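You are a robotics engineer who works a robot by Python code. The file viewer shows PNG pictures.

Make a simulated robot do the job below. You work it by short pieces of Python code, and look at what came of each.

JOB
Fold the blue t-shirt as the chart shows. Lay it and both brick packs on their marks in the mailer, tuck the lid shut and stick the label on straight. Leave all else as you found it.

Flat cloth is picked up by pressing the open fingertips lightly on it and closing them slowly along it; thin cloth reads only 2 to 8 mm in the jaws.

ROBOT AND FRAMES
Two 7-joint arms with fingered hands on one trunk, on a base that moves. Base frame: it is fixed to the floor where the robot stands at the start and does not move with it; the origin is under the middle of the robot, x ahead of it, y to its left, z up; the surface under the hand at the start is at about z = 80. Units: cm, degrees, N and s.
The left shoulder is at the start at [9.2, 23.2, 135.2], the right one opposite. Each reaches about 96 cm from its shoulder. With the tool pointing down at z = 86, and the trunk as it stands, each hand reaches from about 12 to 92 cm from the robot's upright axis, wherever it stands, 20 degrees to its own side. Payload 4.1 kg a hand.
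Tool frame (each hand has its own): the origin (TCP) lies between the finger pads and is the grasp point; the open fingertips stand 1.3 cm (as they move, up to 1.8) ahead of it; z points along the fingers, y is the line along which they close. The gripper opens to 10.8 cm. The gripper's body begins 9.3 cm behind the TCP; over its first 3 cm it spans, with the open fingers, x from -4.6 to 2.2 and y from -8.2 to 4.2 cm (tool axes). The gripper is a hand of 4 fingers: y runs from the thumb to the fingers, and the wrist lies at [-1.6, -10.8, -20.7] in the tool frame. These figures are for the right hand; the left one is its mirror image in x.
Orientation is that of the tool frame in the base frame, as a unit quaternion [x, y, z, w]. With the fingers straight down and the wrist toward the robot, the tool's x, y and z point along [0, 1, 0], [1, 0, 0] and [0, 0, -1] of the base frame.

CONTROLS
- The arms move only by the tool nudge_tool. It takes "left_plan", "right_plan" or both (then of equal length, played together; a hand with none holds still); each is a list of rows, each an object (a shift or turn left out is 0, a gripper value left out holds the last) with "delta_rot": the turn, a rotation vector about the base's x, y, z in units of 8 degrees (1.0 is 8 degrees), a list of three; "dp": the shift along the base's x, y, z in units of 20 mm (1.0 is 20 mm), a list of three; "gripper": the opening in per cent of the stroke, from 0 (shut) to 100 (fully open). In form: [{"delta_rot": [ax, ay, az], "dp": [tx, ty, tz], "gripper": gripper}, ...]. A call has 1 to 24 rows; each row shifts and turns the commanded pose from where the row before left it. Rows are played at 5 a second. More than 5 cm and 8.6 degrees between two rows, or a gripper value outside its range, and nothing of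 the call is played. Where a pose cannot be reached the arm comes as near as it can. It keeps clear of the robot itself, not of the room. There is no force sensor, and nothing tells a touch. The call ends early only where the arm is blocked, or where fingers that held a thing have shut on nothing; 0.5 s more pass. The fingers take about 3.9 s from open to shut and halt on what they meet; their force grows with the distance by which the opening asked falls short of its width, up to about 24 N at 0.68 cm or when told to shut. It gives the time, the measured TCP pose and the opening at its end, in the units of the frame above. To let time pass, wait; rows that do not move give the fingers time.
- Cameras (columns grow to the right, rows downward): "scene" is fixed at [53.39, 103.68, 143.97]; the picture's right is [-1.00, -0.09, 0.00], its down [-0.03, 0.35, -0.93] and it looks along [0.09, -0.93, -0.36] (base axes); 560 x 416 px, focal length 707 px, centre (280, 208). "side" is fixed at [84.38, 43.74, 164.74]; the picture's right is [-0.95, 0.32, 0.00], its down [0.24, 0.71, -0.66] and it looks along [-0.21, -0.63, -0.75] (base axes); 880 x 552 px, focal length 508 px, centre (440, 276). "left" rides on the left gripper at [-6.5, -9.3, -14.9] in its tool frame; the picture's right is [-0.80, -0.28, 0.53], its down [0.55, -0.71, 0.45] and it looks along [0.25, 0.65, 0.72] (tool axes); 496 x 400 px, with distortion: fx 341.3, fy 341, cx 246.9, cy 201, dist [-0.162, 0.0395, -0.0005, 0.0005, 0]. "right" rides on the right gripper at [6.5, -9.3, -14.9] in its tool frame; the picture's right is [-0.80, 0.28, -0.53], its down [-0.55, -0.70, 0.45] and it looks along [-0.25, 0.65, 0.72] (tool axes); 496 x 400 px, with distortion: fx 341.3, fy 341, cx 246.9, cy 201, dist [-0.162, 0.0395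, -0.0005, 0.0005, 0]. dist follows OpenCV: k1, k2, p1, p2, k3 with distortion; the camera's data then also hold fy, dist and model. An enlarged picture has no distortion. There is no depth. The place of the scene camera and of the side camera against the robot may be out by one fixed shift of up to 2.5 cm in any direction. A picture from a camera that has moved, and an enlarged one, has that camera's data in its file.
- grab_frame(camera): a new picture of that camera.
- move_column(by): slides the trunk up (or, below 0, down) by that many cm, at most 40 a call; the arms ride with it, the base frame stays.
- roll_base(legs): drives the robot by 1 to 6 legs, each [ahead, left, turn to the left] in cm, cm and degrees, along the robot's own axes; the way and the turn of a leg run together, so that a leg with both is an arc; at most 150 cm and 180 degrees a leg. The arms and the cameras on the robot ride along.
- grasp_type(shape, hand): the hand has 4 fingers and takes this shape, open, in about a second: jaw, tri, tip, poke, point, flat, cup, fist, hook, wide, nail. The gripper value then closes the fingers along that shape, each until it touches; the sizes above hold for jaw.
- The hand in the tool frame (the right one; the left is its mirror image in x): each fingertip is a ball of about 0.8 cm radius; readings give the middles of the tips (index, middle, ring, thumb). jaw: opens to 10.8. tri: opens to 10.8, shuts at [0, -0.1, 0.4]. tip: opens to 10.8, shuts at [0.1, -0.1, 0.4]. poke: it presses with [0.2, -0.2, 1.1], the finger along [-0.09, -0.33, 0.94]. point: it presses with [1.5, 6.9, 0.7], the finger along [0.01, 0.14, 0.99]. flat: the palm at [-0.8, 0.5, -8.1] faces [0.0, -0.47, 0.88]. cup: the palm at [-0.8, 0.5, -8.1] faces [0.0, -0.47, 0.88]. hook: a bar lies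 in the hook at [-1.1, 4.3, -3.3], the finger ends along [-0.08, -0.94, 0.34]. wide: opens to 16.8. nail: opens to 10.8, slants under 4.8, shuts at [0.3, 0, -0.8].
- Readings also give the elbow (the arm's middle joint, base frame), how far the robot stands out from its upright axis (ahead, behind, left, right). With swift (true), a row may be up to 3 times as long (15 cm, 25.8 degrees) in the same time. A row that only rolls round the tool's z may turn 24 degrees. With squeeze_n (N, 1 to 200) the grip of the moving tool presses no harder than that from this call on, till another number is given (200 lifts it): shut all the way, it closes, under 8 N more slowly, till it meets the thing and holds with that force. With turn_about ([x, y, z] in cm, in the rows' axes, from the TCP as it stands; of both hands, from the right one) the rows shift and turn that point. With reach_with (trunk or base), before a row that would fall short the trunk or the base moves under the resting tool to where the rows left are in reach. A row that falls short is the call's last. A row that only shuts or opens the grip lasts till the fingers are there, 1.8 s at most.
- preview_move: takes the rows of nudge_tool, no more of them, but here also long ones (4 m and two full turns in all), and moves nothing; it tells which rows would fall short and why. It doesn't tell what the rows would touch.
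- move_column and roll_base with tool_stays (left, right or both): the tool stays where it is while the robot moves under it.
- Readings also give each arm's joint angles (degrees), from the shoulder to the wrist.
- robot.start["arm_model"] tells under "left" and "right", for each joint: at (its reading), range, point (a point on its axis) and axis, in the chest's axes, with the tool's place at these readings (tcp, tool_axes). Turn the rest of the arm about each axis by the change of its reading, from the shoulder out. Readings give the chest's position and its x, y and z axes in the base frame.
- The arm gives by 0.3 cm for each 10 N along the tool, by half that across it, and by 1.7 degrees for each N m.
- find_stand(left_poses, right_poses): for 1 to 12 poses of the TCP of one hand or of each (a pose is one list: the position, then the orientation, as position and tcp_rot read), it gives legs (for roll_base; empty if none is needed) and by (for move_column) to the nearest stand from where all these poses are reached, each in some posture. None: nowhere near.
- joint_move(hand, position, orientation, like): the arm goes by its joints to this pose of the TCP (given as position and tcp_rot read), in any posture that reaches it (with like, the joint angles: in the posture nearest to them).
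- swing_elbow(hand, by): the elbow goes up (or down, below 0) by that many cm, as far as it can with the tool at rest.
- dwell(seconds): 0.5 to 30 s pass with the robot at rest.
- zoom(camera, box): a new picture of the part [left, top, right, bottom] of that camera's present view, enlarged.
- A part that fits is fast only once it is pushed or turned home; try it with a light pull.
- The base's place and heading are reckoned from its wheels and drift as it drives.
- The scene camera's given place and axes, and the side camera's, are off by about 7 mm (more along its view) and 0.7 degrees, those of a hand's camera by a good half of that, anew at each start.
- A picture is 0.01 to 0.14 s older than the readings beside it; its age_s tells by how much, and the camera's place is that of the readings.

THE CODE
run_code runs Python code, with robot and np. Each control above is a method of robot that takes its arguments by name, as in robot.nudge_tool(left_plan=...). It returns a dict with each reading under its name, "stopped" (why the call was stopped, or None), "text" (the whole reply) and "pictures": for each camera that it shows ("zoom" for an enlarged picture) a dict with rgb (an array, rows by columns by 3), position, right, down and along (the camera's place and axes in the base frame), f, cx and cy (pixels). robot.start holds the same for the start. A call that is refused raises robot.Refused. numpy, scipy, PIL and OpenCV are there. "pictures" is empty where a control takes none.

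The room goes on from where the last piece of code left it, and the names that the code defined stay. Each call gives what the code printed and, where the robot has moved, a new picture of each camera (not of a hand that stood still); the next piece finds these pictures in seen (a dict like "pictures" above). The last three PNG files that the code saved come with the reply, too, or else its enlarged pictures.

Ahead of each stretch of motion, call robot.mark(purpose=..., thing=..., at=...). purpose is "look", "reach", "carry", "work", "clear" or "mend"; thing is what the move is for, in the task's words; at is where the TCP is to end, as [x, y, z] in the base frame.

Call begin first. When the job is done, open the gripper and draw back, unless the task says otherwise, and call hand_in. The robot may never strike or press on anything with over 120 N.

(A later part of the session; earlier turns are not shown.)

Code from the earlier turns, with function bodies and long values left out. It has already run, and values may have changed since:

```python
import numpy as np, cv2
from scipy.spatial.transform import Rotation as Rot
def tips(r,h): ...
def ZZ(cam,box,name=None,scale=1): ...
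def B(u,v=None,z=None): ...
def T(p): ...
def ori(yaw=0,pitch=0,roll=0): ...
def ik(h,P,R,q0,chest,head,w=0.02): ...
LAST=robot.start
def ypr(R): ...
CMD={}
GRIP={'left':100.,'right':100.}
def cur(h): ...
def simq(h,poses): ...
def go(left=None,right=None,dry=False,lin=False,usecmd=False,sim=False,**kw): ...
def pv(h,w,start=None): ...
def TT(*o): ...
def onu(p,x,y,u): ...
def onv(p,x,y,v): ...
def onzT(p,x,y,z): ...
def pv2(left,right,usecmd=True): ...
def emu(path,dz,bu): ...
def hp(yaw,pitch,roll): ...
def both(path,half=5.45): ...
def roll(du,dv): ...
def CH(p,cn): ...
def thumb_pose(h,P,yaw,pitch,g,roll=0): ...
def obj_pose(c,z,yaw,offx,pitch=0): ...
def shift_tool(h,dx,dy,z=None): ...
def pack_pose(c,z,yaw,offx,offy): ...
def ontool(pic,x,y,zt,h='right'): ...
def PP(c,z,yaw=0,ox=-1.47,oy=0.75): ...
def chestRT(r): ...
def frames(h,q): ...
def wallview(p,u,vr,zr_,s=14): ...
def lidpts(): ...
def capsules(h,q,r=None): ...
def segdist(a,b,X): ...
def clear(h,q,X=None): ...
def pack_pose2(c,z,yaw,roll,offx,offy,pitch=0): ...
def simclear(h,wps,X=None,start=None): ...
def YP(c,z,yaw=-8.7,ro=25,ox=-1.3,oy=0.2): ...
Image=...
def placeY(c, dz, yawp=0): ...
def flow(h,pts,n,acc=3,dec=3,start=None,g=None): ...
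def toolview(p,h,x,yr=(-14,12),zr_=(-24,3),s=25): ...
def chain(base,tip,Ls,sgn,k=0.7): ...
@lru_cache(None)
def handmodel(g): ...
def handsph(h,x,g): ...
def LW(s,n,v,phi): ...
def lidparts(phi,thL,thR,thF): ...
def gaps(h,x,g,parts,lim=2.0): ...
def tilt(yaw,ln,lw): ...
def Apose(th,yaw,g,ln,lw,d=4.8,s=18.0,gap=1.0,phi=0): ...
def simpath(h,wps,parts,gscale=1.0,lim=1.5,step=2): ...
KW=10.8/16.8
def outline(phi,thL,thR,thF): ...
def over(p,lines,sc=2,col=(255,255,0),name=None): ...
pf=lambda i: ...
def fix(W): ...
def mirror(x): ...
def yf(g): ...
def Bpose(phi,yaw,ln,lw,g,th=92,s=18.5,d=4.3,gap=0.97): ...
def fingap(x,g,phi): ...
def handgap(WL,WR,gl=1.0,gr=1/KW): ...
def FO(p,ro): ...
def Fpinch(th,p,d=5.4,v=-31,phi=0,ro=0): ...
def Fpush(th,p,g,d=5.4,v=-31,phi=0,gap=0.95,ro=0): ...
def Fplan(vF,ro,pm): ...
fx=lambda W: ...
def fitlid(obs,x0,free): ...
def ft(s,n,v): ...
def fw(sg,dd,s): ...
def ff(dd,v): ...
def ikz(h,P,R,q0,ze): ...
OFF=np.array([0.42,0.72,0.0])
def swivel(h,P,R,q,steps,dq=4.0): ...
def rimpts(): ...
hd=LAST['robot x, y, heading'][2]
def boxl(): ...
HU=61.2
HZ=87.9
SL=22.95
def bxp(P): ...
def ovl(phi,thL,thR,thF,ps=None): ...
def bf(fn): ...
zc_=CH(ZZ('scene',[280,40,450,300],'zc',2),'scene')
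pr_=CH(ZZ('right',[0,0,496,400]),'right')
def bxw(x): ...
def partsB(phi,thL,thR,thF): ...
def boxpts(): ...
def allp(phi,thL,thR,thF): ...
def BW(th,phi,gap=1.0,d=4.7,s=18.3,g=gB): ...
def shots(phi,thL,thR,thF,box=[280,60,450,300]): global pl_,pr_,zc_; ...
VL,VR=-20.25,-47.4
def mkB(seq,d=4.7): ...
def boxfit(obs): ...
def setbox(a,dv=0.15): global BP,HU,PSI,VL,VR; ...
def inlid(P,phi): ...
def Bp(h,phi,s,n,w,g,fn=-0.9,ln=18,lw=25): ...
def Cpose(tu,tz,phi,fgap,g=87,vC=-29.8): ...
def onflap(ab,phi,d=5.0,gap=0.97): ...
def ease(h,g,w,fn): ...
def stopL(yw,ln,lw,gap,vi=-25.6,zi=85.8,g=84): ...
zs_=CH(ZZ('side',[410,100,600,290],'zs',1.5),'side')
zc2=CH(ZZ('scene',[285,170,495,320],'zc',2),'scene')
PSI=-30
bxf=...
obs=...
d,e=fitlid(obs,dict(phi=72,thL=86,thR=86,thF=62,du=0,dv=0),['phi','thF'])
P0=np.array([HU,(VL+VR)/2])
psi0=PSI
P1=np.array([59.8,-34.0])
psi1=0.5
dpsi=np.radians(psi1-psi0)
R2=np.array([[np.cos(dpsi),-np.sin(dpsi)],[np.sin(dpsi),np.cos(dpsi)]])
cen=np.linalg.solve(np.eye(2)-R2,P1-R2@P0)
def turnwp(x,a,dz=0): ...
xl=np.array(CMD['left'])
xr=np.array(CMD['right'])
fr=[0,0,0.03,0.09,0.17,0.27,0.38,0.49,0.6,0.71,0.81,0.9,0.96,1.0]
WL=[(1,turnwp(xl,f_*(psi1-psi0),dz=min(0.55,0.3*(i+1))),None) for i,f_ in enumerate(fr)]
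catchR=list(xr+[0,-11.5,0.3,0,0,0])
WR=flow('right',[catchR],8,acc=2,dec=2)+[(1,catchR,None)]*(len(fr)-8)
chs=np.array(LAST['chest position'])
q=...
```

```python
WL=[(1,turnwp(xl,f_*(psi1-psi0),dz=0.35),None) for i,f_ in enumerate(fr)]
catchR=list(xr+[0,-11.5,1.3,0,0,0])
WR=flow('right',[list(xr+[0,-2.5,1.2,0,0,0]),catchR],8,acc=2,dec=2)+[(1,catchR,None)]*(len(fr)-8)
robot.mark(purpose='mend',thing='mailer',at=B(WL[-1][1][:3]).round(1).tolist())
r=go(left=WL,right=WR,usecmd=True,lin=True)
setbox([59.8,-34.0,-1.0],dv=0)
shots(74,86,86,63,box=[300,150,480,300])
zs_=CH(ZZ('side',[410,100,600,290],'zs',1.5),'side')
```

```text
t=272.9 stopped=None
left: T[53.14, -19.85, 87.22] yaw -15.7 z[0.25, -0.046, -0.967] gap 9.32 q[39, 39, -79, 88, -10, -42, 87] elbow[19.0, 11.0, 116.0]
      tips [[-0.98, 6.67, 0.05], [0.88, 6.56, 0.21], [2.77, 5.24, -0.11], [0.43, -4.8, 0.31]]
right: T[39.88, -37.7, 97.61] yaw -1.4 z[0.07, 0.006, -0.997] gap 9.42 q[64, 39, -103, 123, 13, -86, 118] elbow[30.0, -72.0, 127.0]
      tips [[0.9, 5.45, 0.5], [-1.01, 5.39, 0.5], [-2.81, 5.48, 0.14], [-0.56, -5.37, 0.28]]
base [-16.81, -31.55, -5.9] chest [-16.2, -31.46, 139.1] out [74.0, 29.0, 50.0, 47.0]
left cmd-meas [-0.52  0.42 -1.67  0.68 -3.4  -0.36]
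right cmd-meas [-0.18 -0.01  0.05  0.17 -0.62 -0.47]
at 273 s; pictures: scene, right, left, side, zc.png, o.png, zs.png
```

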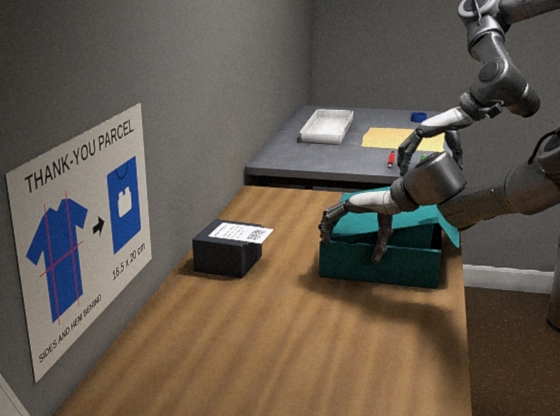

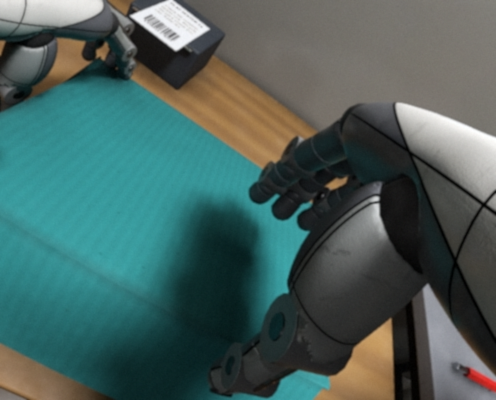

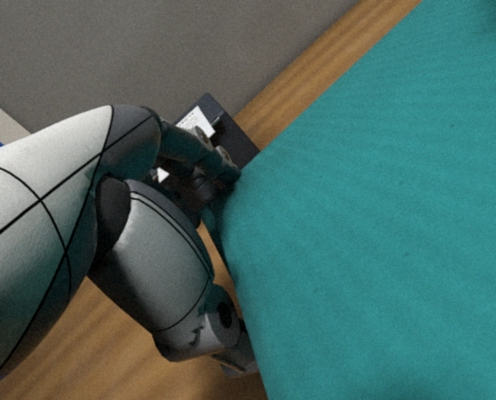

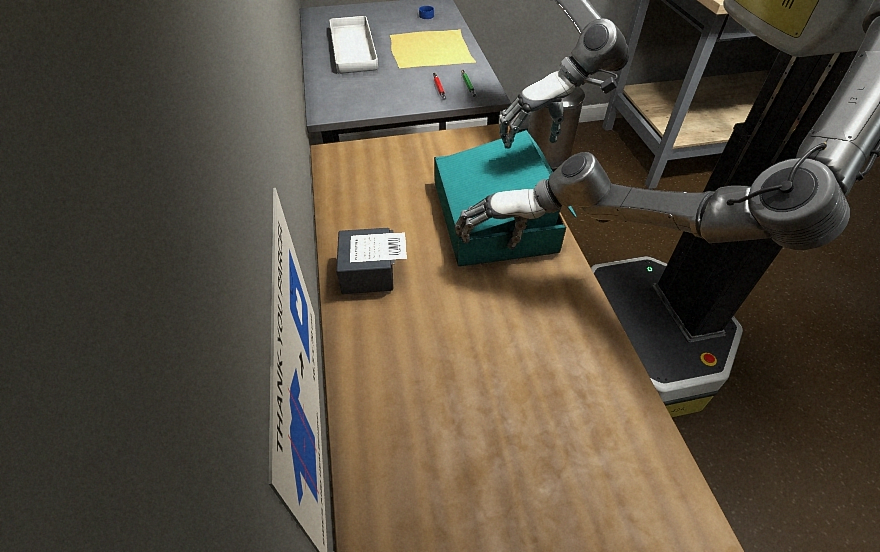

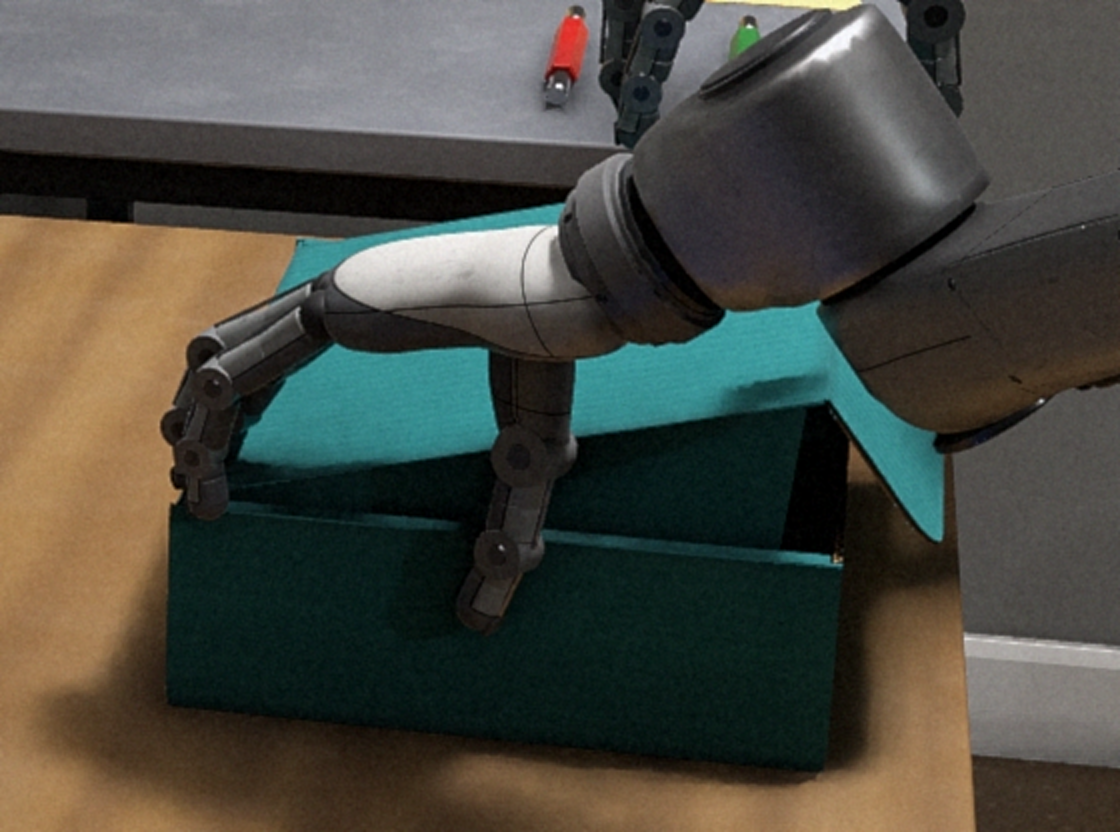

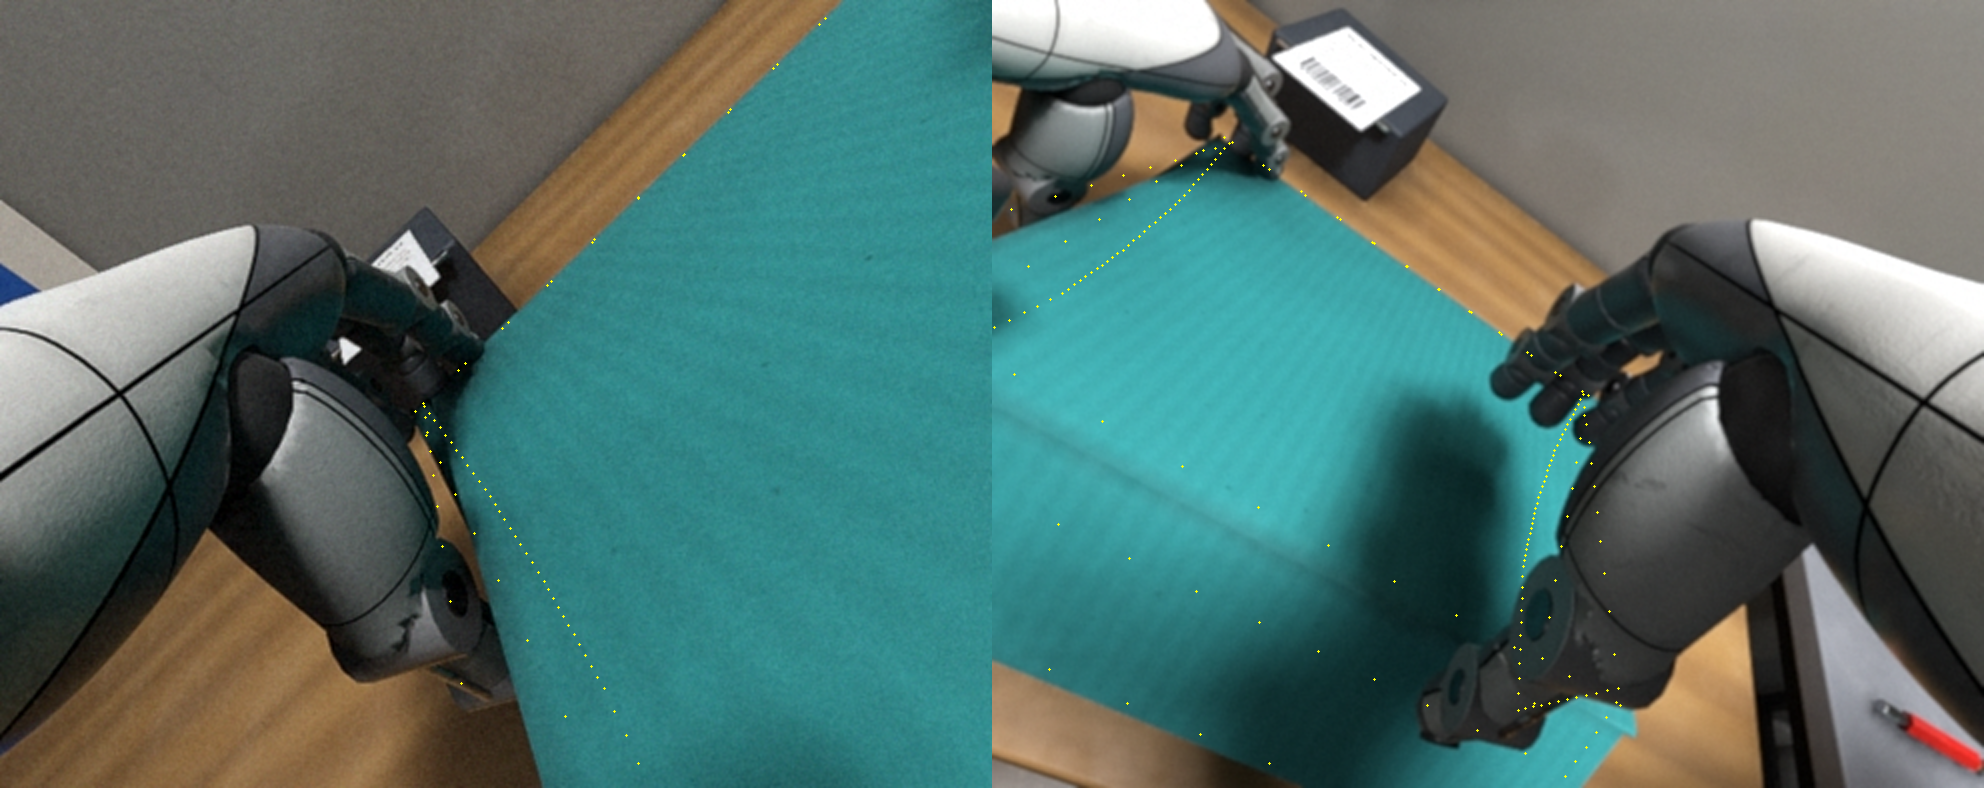

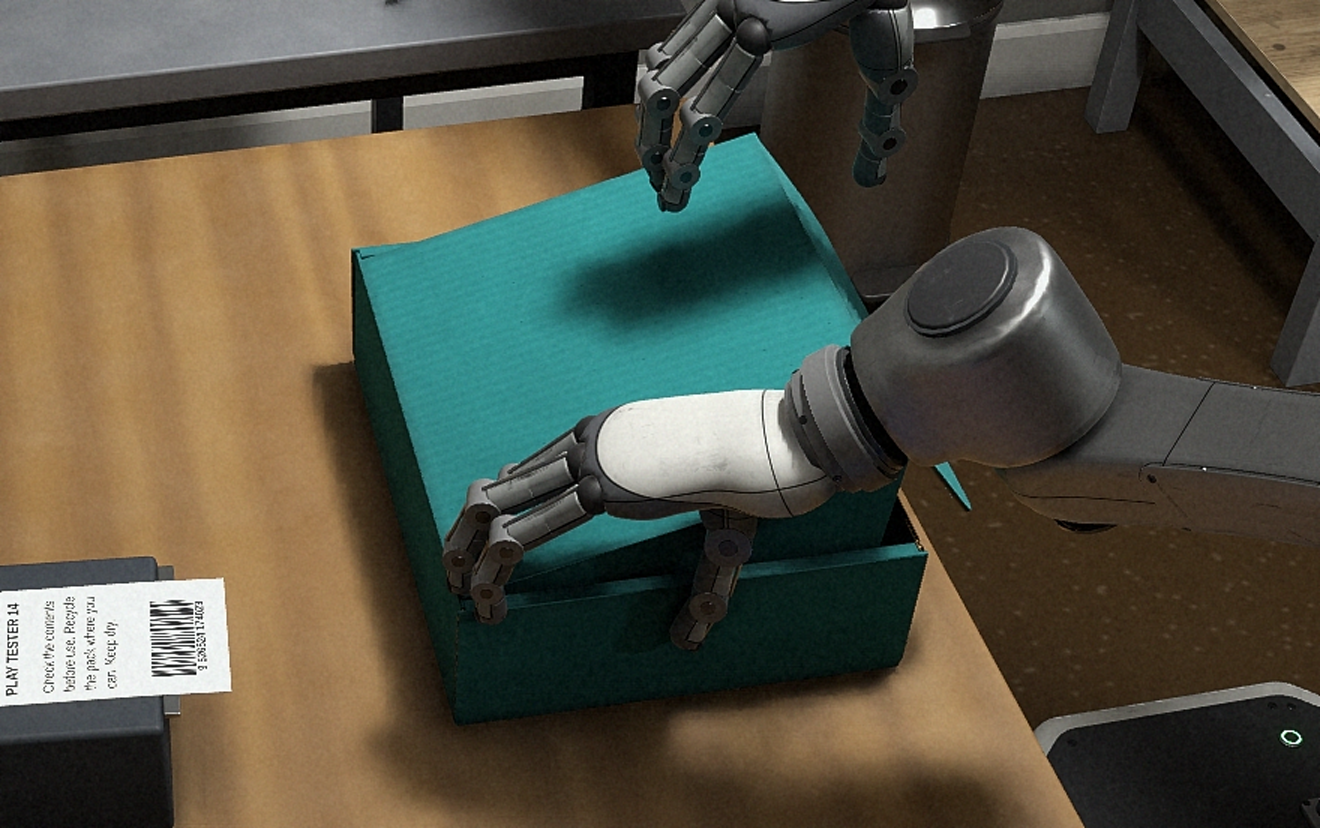

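```python
bxf=boxfit([(zs_,458/1.5,613/1.5,'LBt'),(zs_,454/1.5,723/1.5,'LBb'),(zs_,926/1.5,554/1.5,'LFt'),(zs_,897/1.5,665/1.5,'LFb'),(zs_,351/1.5,250/1.5,'RBt'),(zc_,170/2,505/2,'LBt'),(zc_,167/2,704/2,'LBb'),(zc_,843/2,567/2,'LFt'),(zc_,823/2,772/2,'LFb')]); print(bxf)
setbox(bxf[0]); PH=66
SLp=stopL(-50,8,8,0.2,vi=VL-5.2)
xl=np.array(CMD['left']); xm=np.array(cur('left'))
w1=[xm[0]+0.1,xm[1]+0.7,88.9,-18,11.3,0.9]
WL=flow('left',[w1,[SLp[0]-2.0,SLp[1]+0.3,89.9,-38,11.3,0.9],[SLp[0]+0.7,SLp[1],89.0]+SLp[3:],SLp],14,acc=1,dec=3)
simpath('left',WL,allp(64,86,86,63),lim=1.5,step=1)
print(handgap([(1,w[1],84) for w in WL],[(1,cur('right'),87*KW)]*14))
robot.mark(purpose='reach',thing='back of the mailer',at=B(SLp[:3]).round(1).tolist())
r=go(left=WL,usecmd=True,lin=True)
shots(66,86,86,63,box=[300,150,480,300])
zs_=CH(ZZ('side',[410,100,600,290],'zs',1.5),'side')
```

```text
(array([ 59.48, -35.15,  -1.31]), np.float64(0.08))
   0 [52.8, -19.3, 86.6, -15.3, 11.3, 0.9] 84 [41, 39, -81, 87, -4, -41, 85] 0.0 {'index-panel': -1.0, 'middle-box': -0.9, 'cam-flap': -0.3, 'cam-panel': -0.2, 'middle-wingL': -0.2, 'middle-panel': -0.1, 'index-wingL': 0.0, 'ring-box': 0.5, 'index-box': 0.8, 'thumb-box': 0.8, 'thumb-wingL': 1.0, 'thumb-panel': 1.2, 'cam-wingL': 1.2}
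   1 [53.1, -19.2, 88.7, -17.3, 11.3, 0.9] 84 [43, 41, -82, 90, -2, -41, 83] 0.0 {'index-panel': -0.7, 'middle-wingL': 0.0, 'index-wingL': 0.0, 'middle-panel': 0.2, 'middle-box': 0.6, 'thumb-box': 1.2, 'index-box': 1.3, 'ring-box': 1.5}
   2 [53.8, -19.3, 89.3, -21.2, 11.3, 0.9] 84 [45, 42, -83, 89, 0, -37, 81] 0.0 {'index-panel': 0.1, 'middle-panel': 0.4, 'middle-wingL': 0.4, 'index-wingL': 0.8, 'middle-box': 1.2, 'thumb-box': 1.4}
   3 [54.4, -19.7, 89.6, -25.0, 11.3, 0.9] 84 [47, 42, -85, 88, 2, -32, 79] 0.0 {'index-panel': 0.5, 'middle-panel': 0.8, 'middle-wingL': 0.9, 'thumb-box': 1.3}
   4 [55.1, -20.2, 89.7, -28.9, 11.3, 0.9] 84 [49, 42, -86, 86, 3, -28, 76] 0.0 {'index-panel': 0.8, 'middle-panel': 1.2, 'thumb-box': 1.2}
   5 [55.7, -20.6, 89.8, -32.8, 11.3, 0.9] 84 [51, 42, -88, 84, 5, -23, 74] 0.0 {'index-panel': 1.1, 'thumb-box': 1.1}
   6 [56.4, -20.9, 89.9, -36.6, 11.3, 0.9] 84 [53, 42, -91, 82, 7, -18, 72] 0.0 {'thumb-box': 1.1, 'index-panel': 1.4}
   7 [57.1, -21.1, 89.9, -40.5, 11.3, 0.9] 84 [55, 41, -93, 78, 9, -13, 71] 0.0 {'thumb-box': 1.2}
   8 [58.0, -21.2, 89.7, -44.3, 11.3, 0.9] 84 [58, 40, -97, 75, 11, -7, 69] 0.0 {'thumb-box': 1.3}
   9 [58.8, -21.3, 89.5, -48.2, 11.3, 0.9] 84 [60, 39, -100, 70, 12, 0, 68] 0.0 {'thumb-box': 1.4}
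   10 [59.3, -21.3, 88.3, -50.7, 11.3, 0.9] 84 [60, 37, -102, 65, 13, 5, 67] 0.0 {'index-panel': 1.1, 'index-box': 1.2, 'thumb-box': 1.4}
   11 [59.0, -21.3, 86.7, -50.7, 11.3, 0.9] 84 [58, 35, -101, 63, 13, 5, 65] 0.0 {'index-panel': 0.6, 'index-box': 0.6, 'thumb-box': 1.4}
   12 [58.8, -21.3, 85.7, -50.7, 11.3, 0.9] 84 [57, 35, -100, 61, 12, 6, 65] 0.0 {'index-panel': 0.4, 'index-box': 0.4, 'thumb-box': 1.4}
   13 [58.7, -21.3, 85.2, -50.7, 11.3, 0.9] 84 [56, 34, -100, 61, 12, 6, 64] 0.0 {'index-panel': 0.2, 'index-box': 0.2, 'thumb-box': 1.4}
[12.9, 12.4, 12.8, 13.3, 13.9, 14.5, 15.1, 15.9, 16.4, 16.8, 17.1, 17.1, 17.1, 17.1]
t=276.7 stopped=None
left: T[58.67, -21.36, 85.29] yaw -50.9 z[0.139, -0.137, -0.981] gap 9.15 q[56, 36, -98, 65, 14, 3, 61] elbow[26.0, 6.0, 122.0]
      tips [[-0.94, 5.26, 0.42], [0.93, 5.33, 0.37], [2.74, 5.32, 0.08], [0.66, -5.31, 0.37]]
right: T[39.92, -37.6, 97.54] yaw -1.4 z[0.069, 0.005, -0.998] gap 9.42 q[64, 39, -103, 124, 13, -87, 118] elbow[30.0, -72.0, 127.0]
      tips [[0.9, 5.45, 0.5], [-1.01, 5.39, 0.5], [-2.81, 5.48, 0.14], [-0.56, -5.37, 0.28]]
base [-16.81, -31.54, -5.9] chest [-15.79, -31.42, 139.0] out [78.0, 29.0, 47.0, 47.0]
left cmd-meas [-0.02  0.05 -0.09 -0.03  0.05 -0.28]
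right cmd-meas [-0.22 -0.11  0.12  0.17 -0.54 -0.38]
at 277 s; pictures: scene, left, side, zc.png, o.png, zs.png
```

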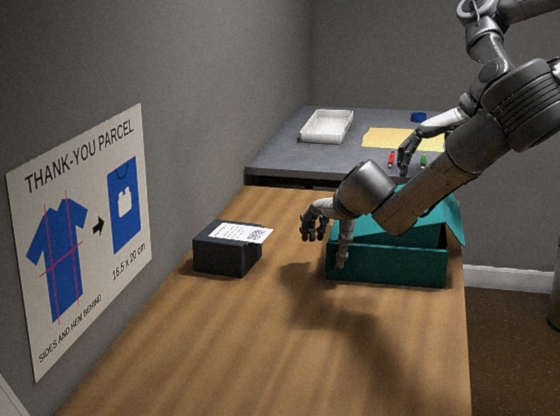

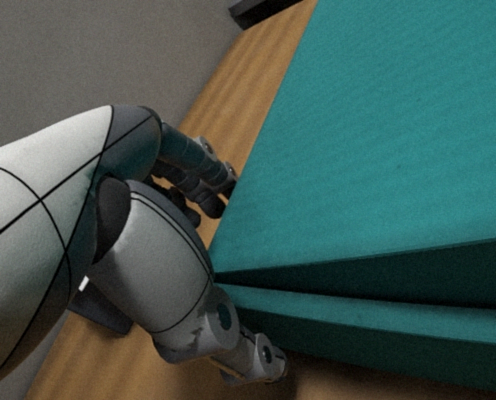

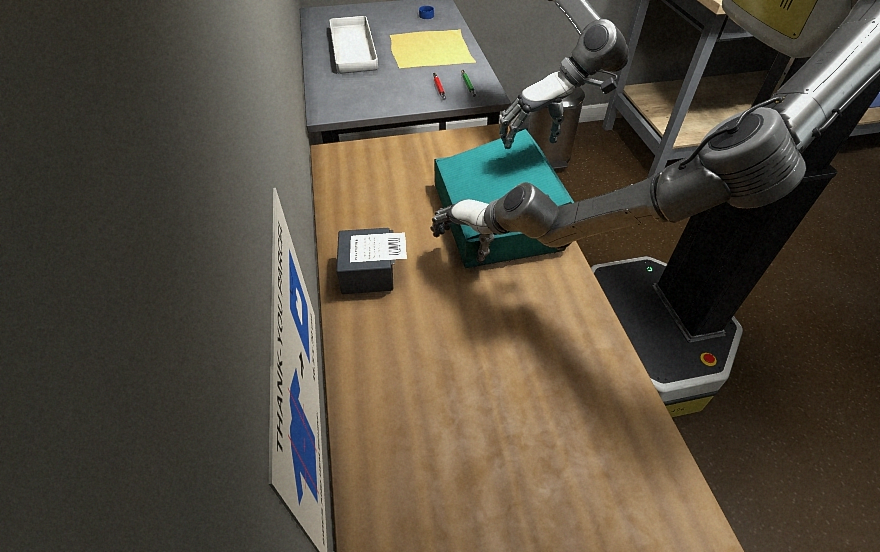

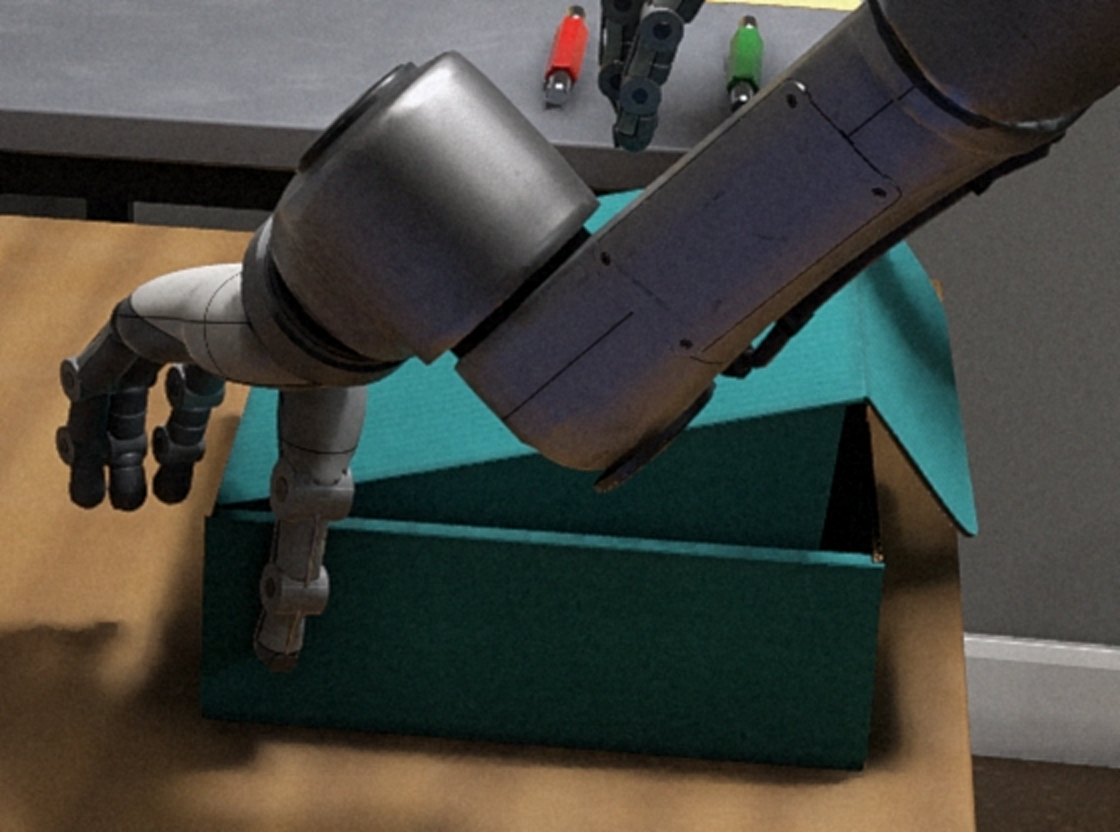

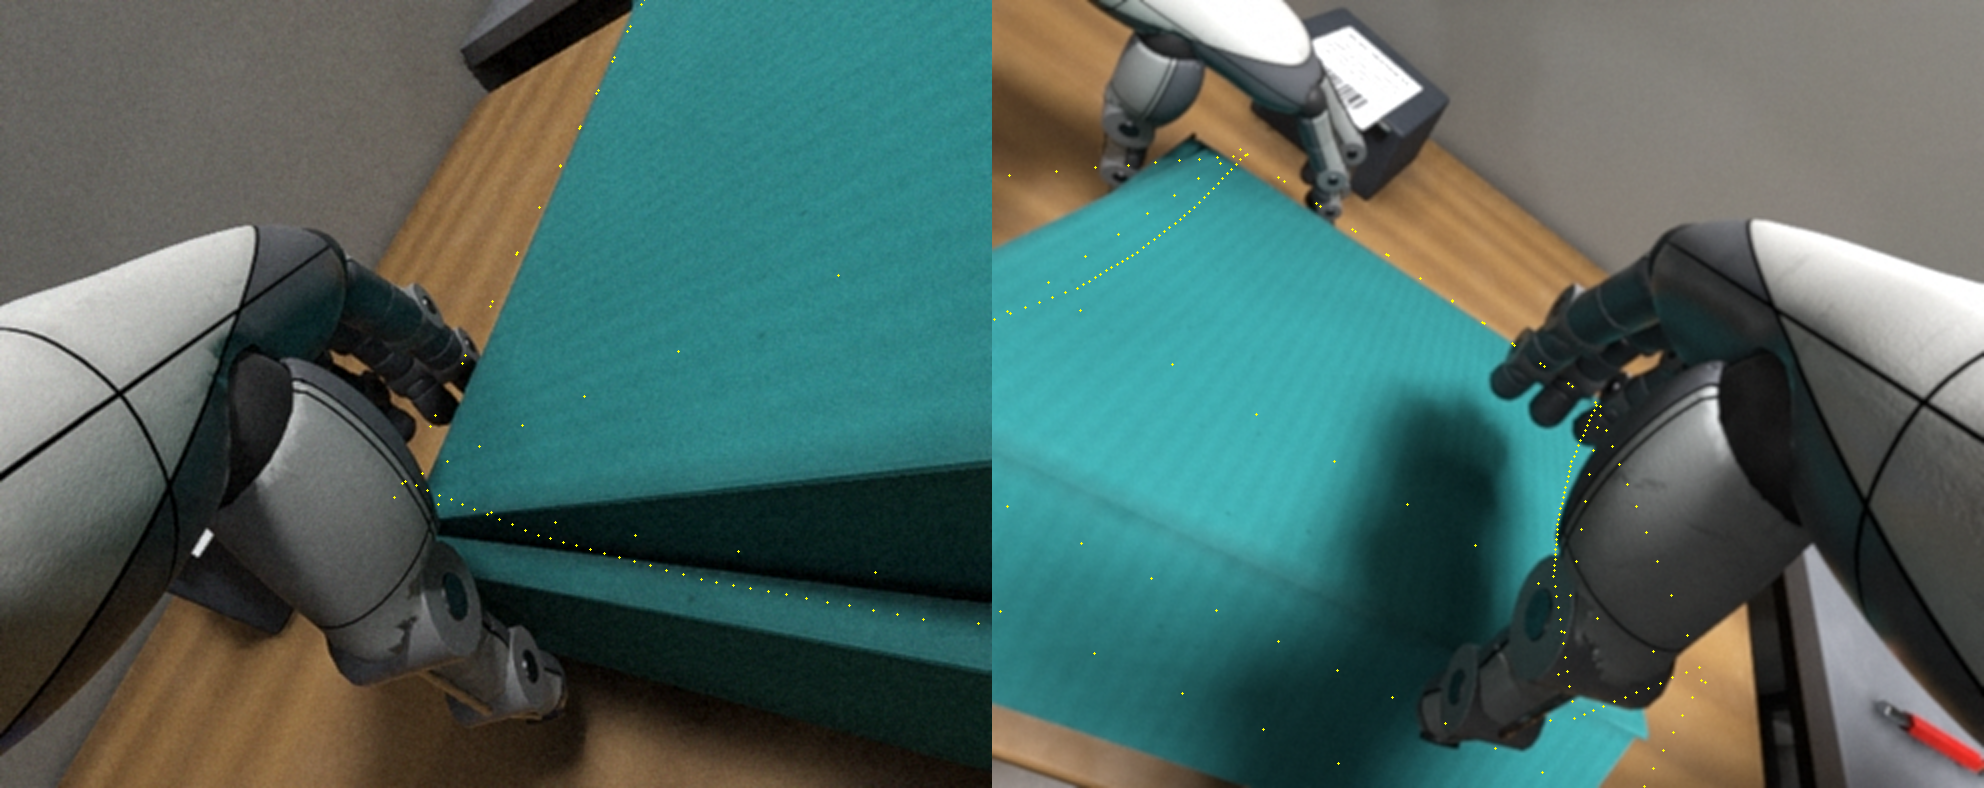

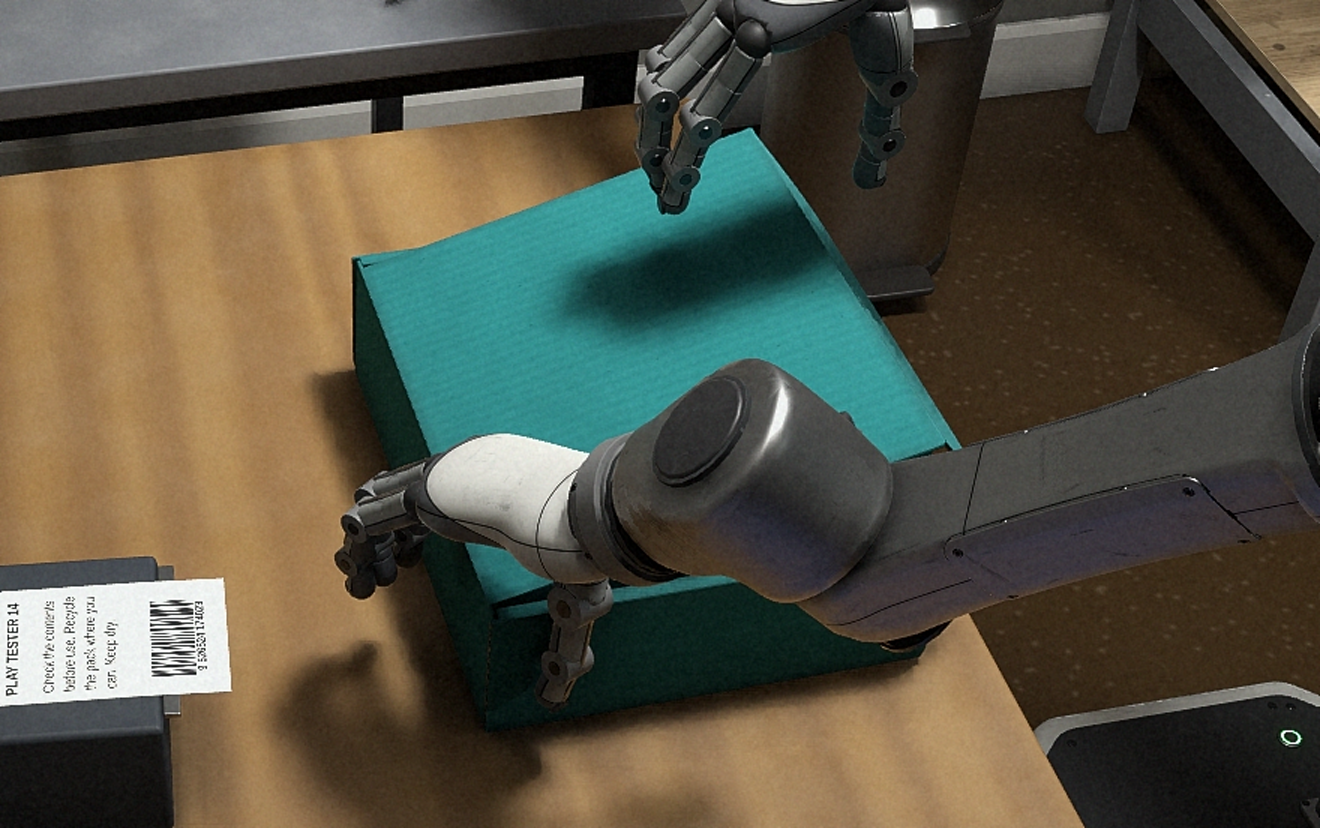

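```python
import inspect
print(CMD,GRIP,HZ,SL,PH)
print(zs_['rgb'].shape, zc_['rgb'].shape)
Image.fromarray(cv2.resize(zs_['rgb'],None,fx=1.5,fy=1.5,interpolation=cv2.INTER_CUBIC)).save('zs.png')
Image.fromarray(cv2.resize(zc_['rgb'],None,fx=2,fy=2,interpolation=cv2.INTER_CUBIC)).save('zc.png')
```

```text
{'left': array([ 58.65338675, -21.31169011,  85.2002376 , -50.65866122,
        11.25794225,   0.92344669]), 'right': array([ 39.70316681, -37.71012379,  97.65814645,  -1.2       ,
         3.41254096,   0.        ])} {'left': np.float64(84.0), 'right': np.float64(55.92857142857143)} 87.9 22.95 66
(552, 880, 3) (416, 560, 3)
at 277 s; pictures: zs.png, zc.png
```

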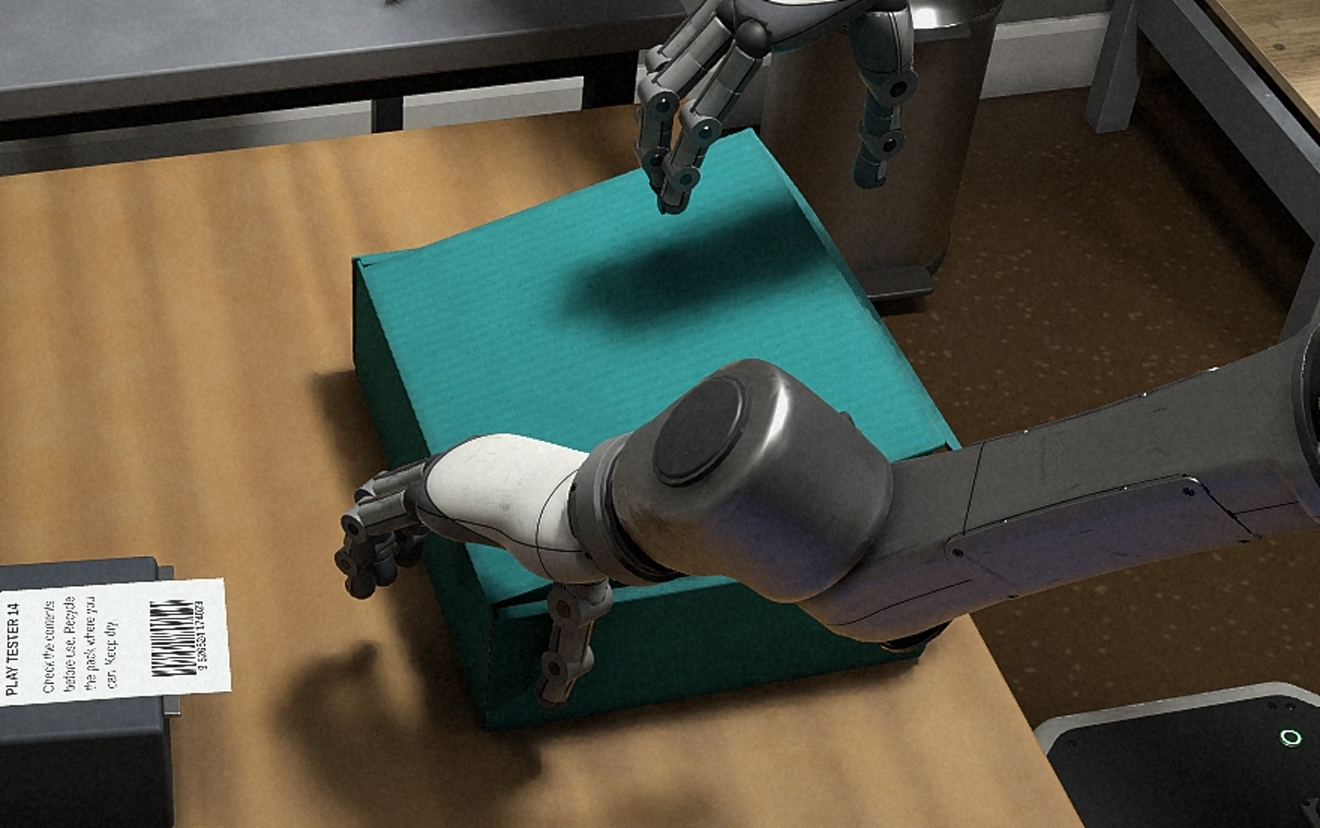

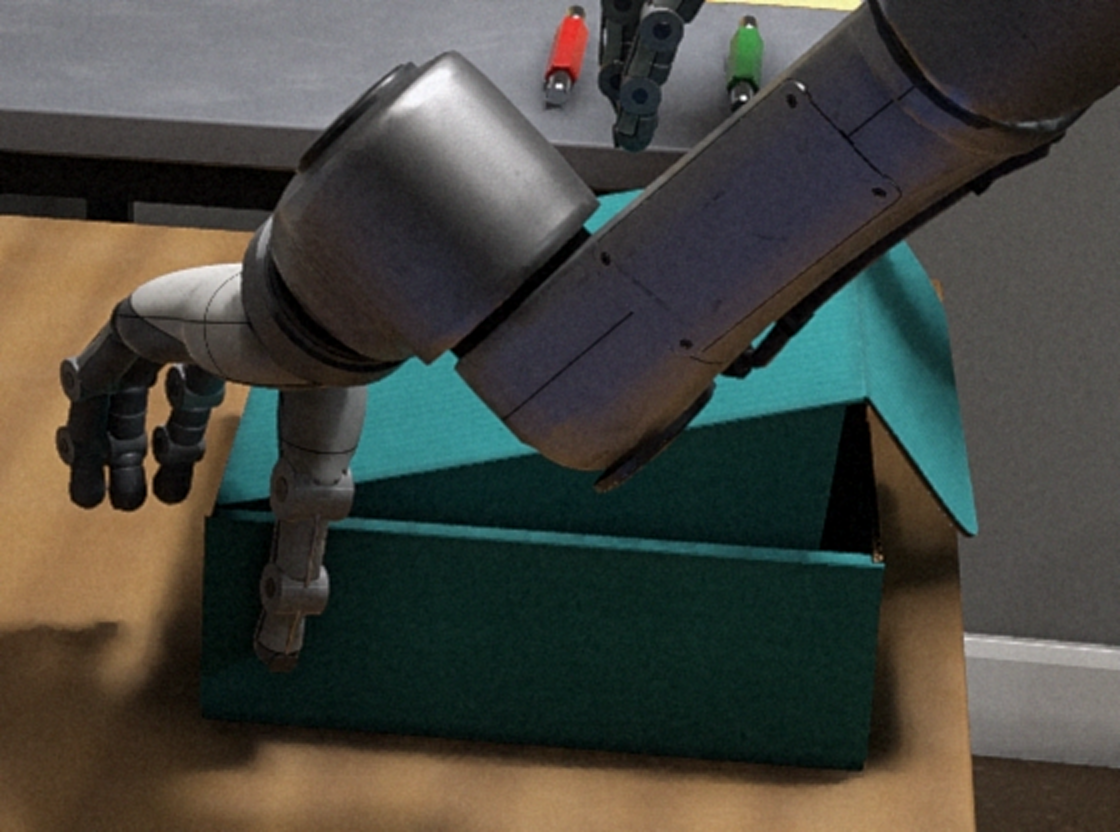

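```python
obs=[(zs_,492/1.5,612/1.5,'LBt'),(zs_,485/1.5,730/1.5,'LBb'),(zs_,918/1.5,660/1.5,'LFb'),(zs_,352/1.5,259/1.5,'RBt'),
(zc_,205/2,517/2,'LBt'),(zc_,202/2,716/2,'LBb'),(zc_,884/2,567/2,'LFt'),(zc_,864/2,770/2,'LFb')]
a,e=boxfit(obs); print(a,e)
print(boxfit(obs[:4]),boxfit(obs[4:]))
setbox(a)
print(HU,VL,VR,PSI)
o=[(zs_,752/1.5,129/1.5,bf(ft(SL+0.35,0,VR-0.3))),(zs_,947/1.5,444/1.5,bf(ft(SL+0.35,0,VL+0.3))),(zc_,866/2,398/2,bf(ft(SL+0.35,0,VL+0.3))),(zc_,970/2,534/2,bf(ff(7.3,VL-2)))]
print(fitlid(o,dict(phi=72,thF=62,du=0,dv=0,thL=86,thR=86),['phi','thF']))
shots(72.5,86,86,62)
```

```text
[ 58.79 -34.44   1.42] 0.37
(array([ 58.8 , -34.44,   1.37]), np.float64(0.38)) (array([ 58.81, -34.43,   1.55]), np.float64(0.06))
58.79 -20.72 -47.86 1.42
({'phi': 75.44, 'thF': 67.2, 'du': 0.0, 'dv': 0.0, 'thL': 86.0, 'thR': 86.0}, array([0.13, 0.15, 0.08, 0.03, 0.09, 0.  , 0.06, 0.11]))
left cmd-meas [-0.02  0.05 -0.09 -0.03  0.05 -0.28]
right cmd-meas [-0.22 -0.11  0.12  0.17 -0.54 -0.38]
at 277 s; pictures: zc.png, o.png
```

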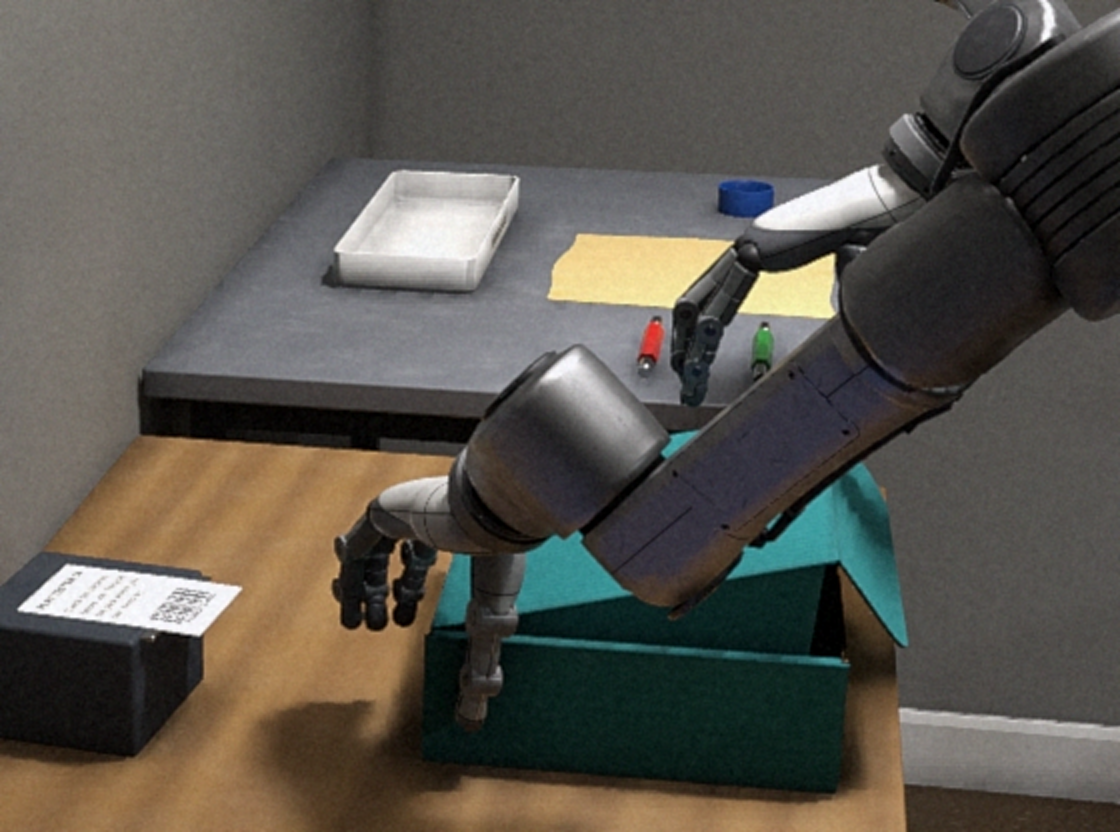

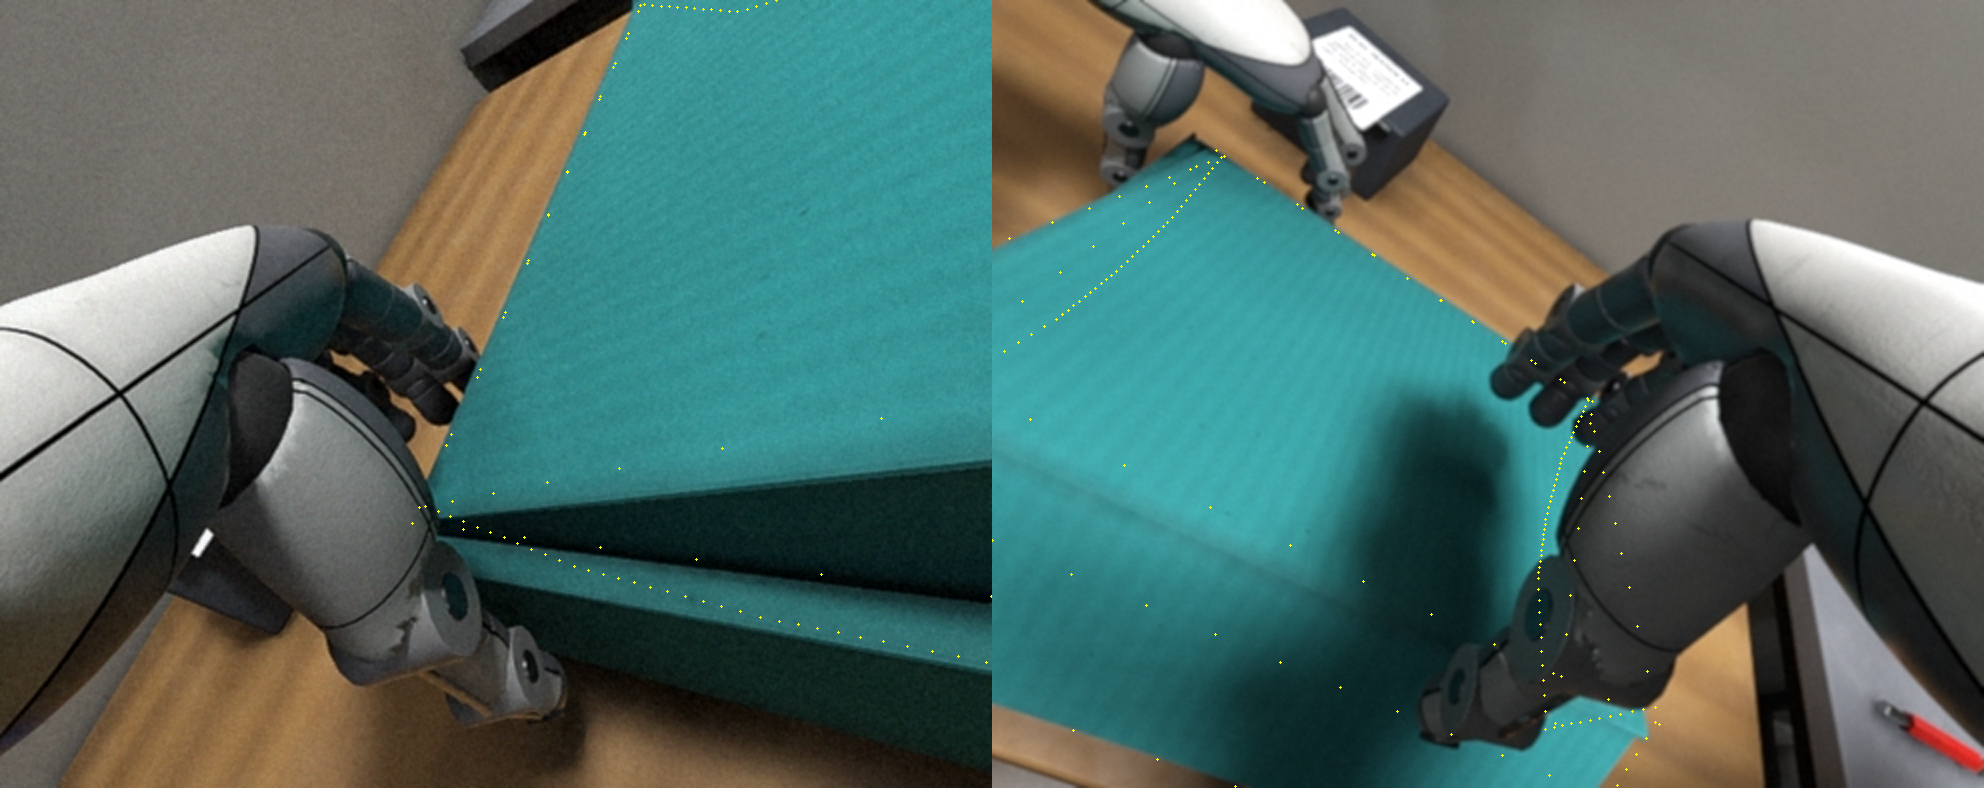

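```python
ovl(75.4,86,86,67)
S,N=handmodel(87)
print(S[N=='thumb'].round(1))
z1=CH(ZZ('scene',[370,180,440,250],'z1',2),'scene')
Image.fromarray(over(z1,[bxp(a) for a in outline(75.4,86,86,67)+boxl()])).save('z1.png')
```

```text
@lru_cache(None)
[[ -0.3  -2.8 -10.3   1.7]
 [ -0.3  -3.4  -9.1   1.6]
 [ -0.4  -4.   -7.9   1.5]
 [ -0.4  -4.6  -6.7   1.4]
 [ -0.5  -5.2  -5.6   1.3]
 [ -0.5  -5.2  -5.6   1.1]
 [ -0.5  -5.3  -4.7   1.1]
 [ -0.5  -5.4  -3.9   1. ]
 [ -0.5  -5.6  -3.    1. ]
 [ -0.6  -5.7  -2.2   1. ]
 [ -0.6  -5.7  -2.2   1. ]
 [ -0.6  -5.6  -1.6   0.9]
 [ -0.6  -5.6  -1.    0.9]
 [ -0.6  -5.5  -0.3   0.9]
 [ -0.6  -5.4   0.3   0.8]]
at 277 s; pictures: o.png, z1.png
```

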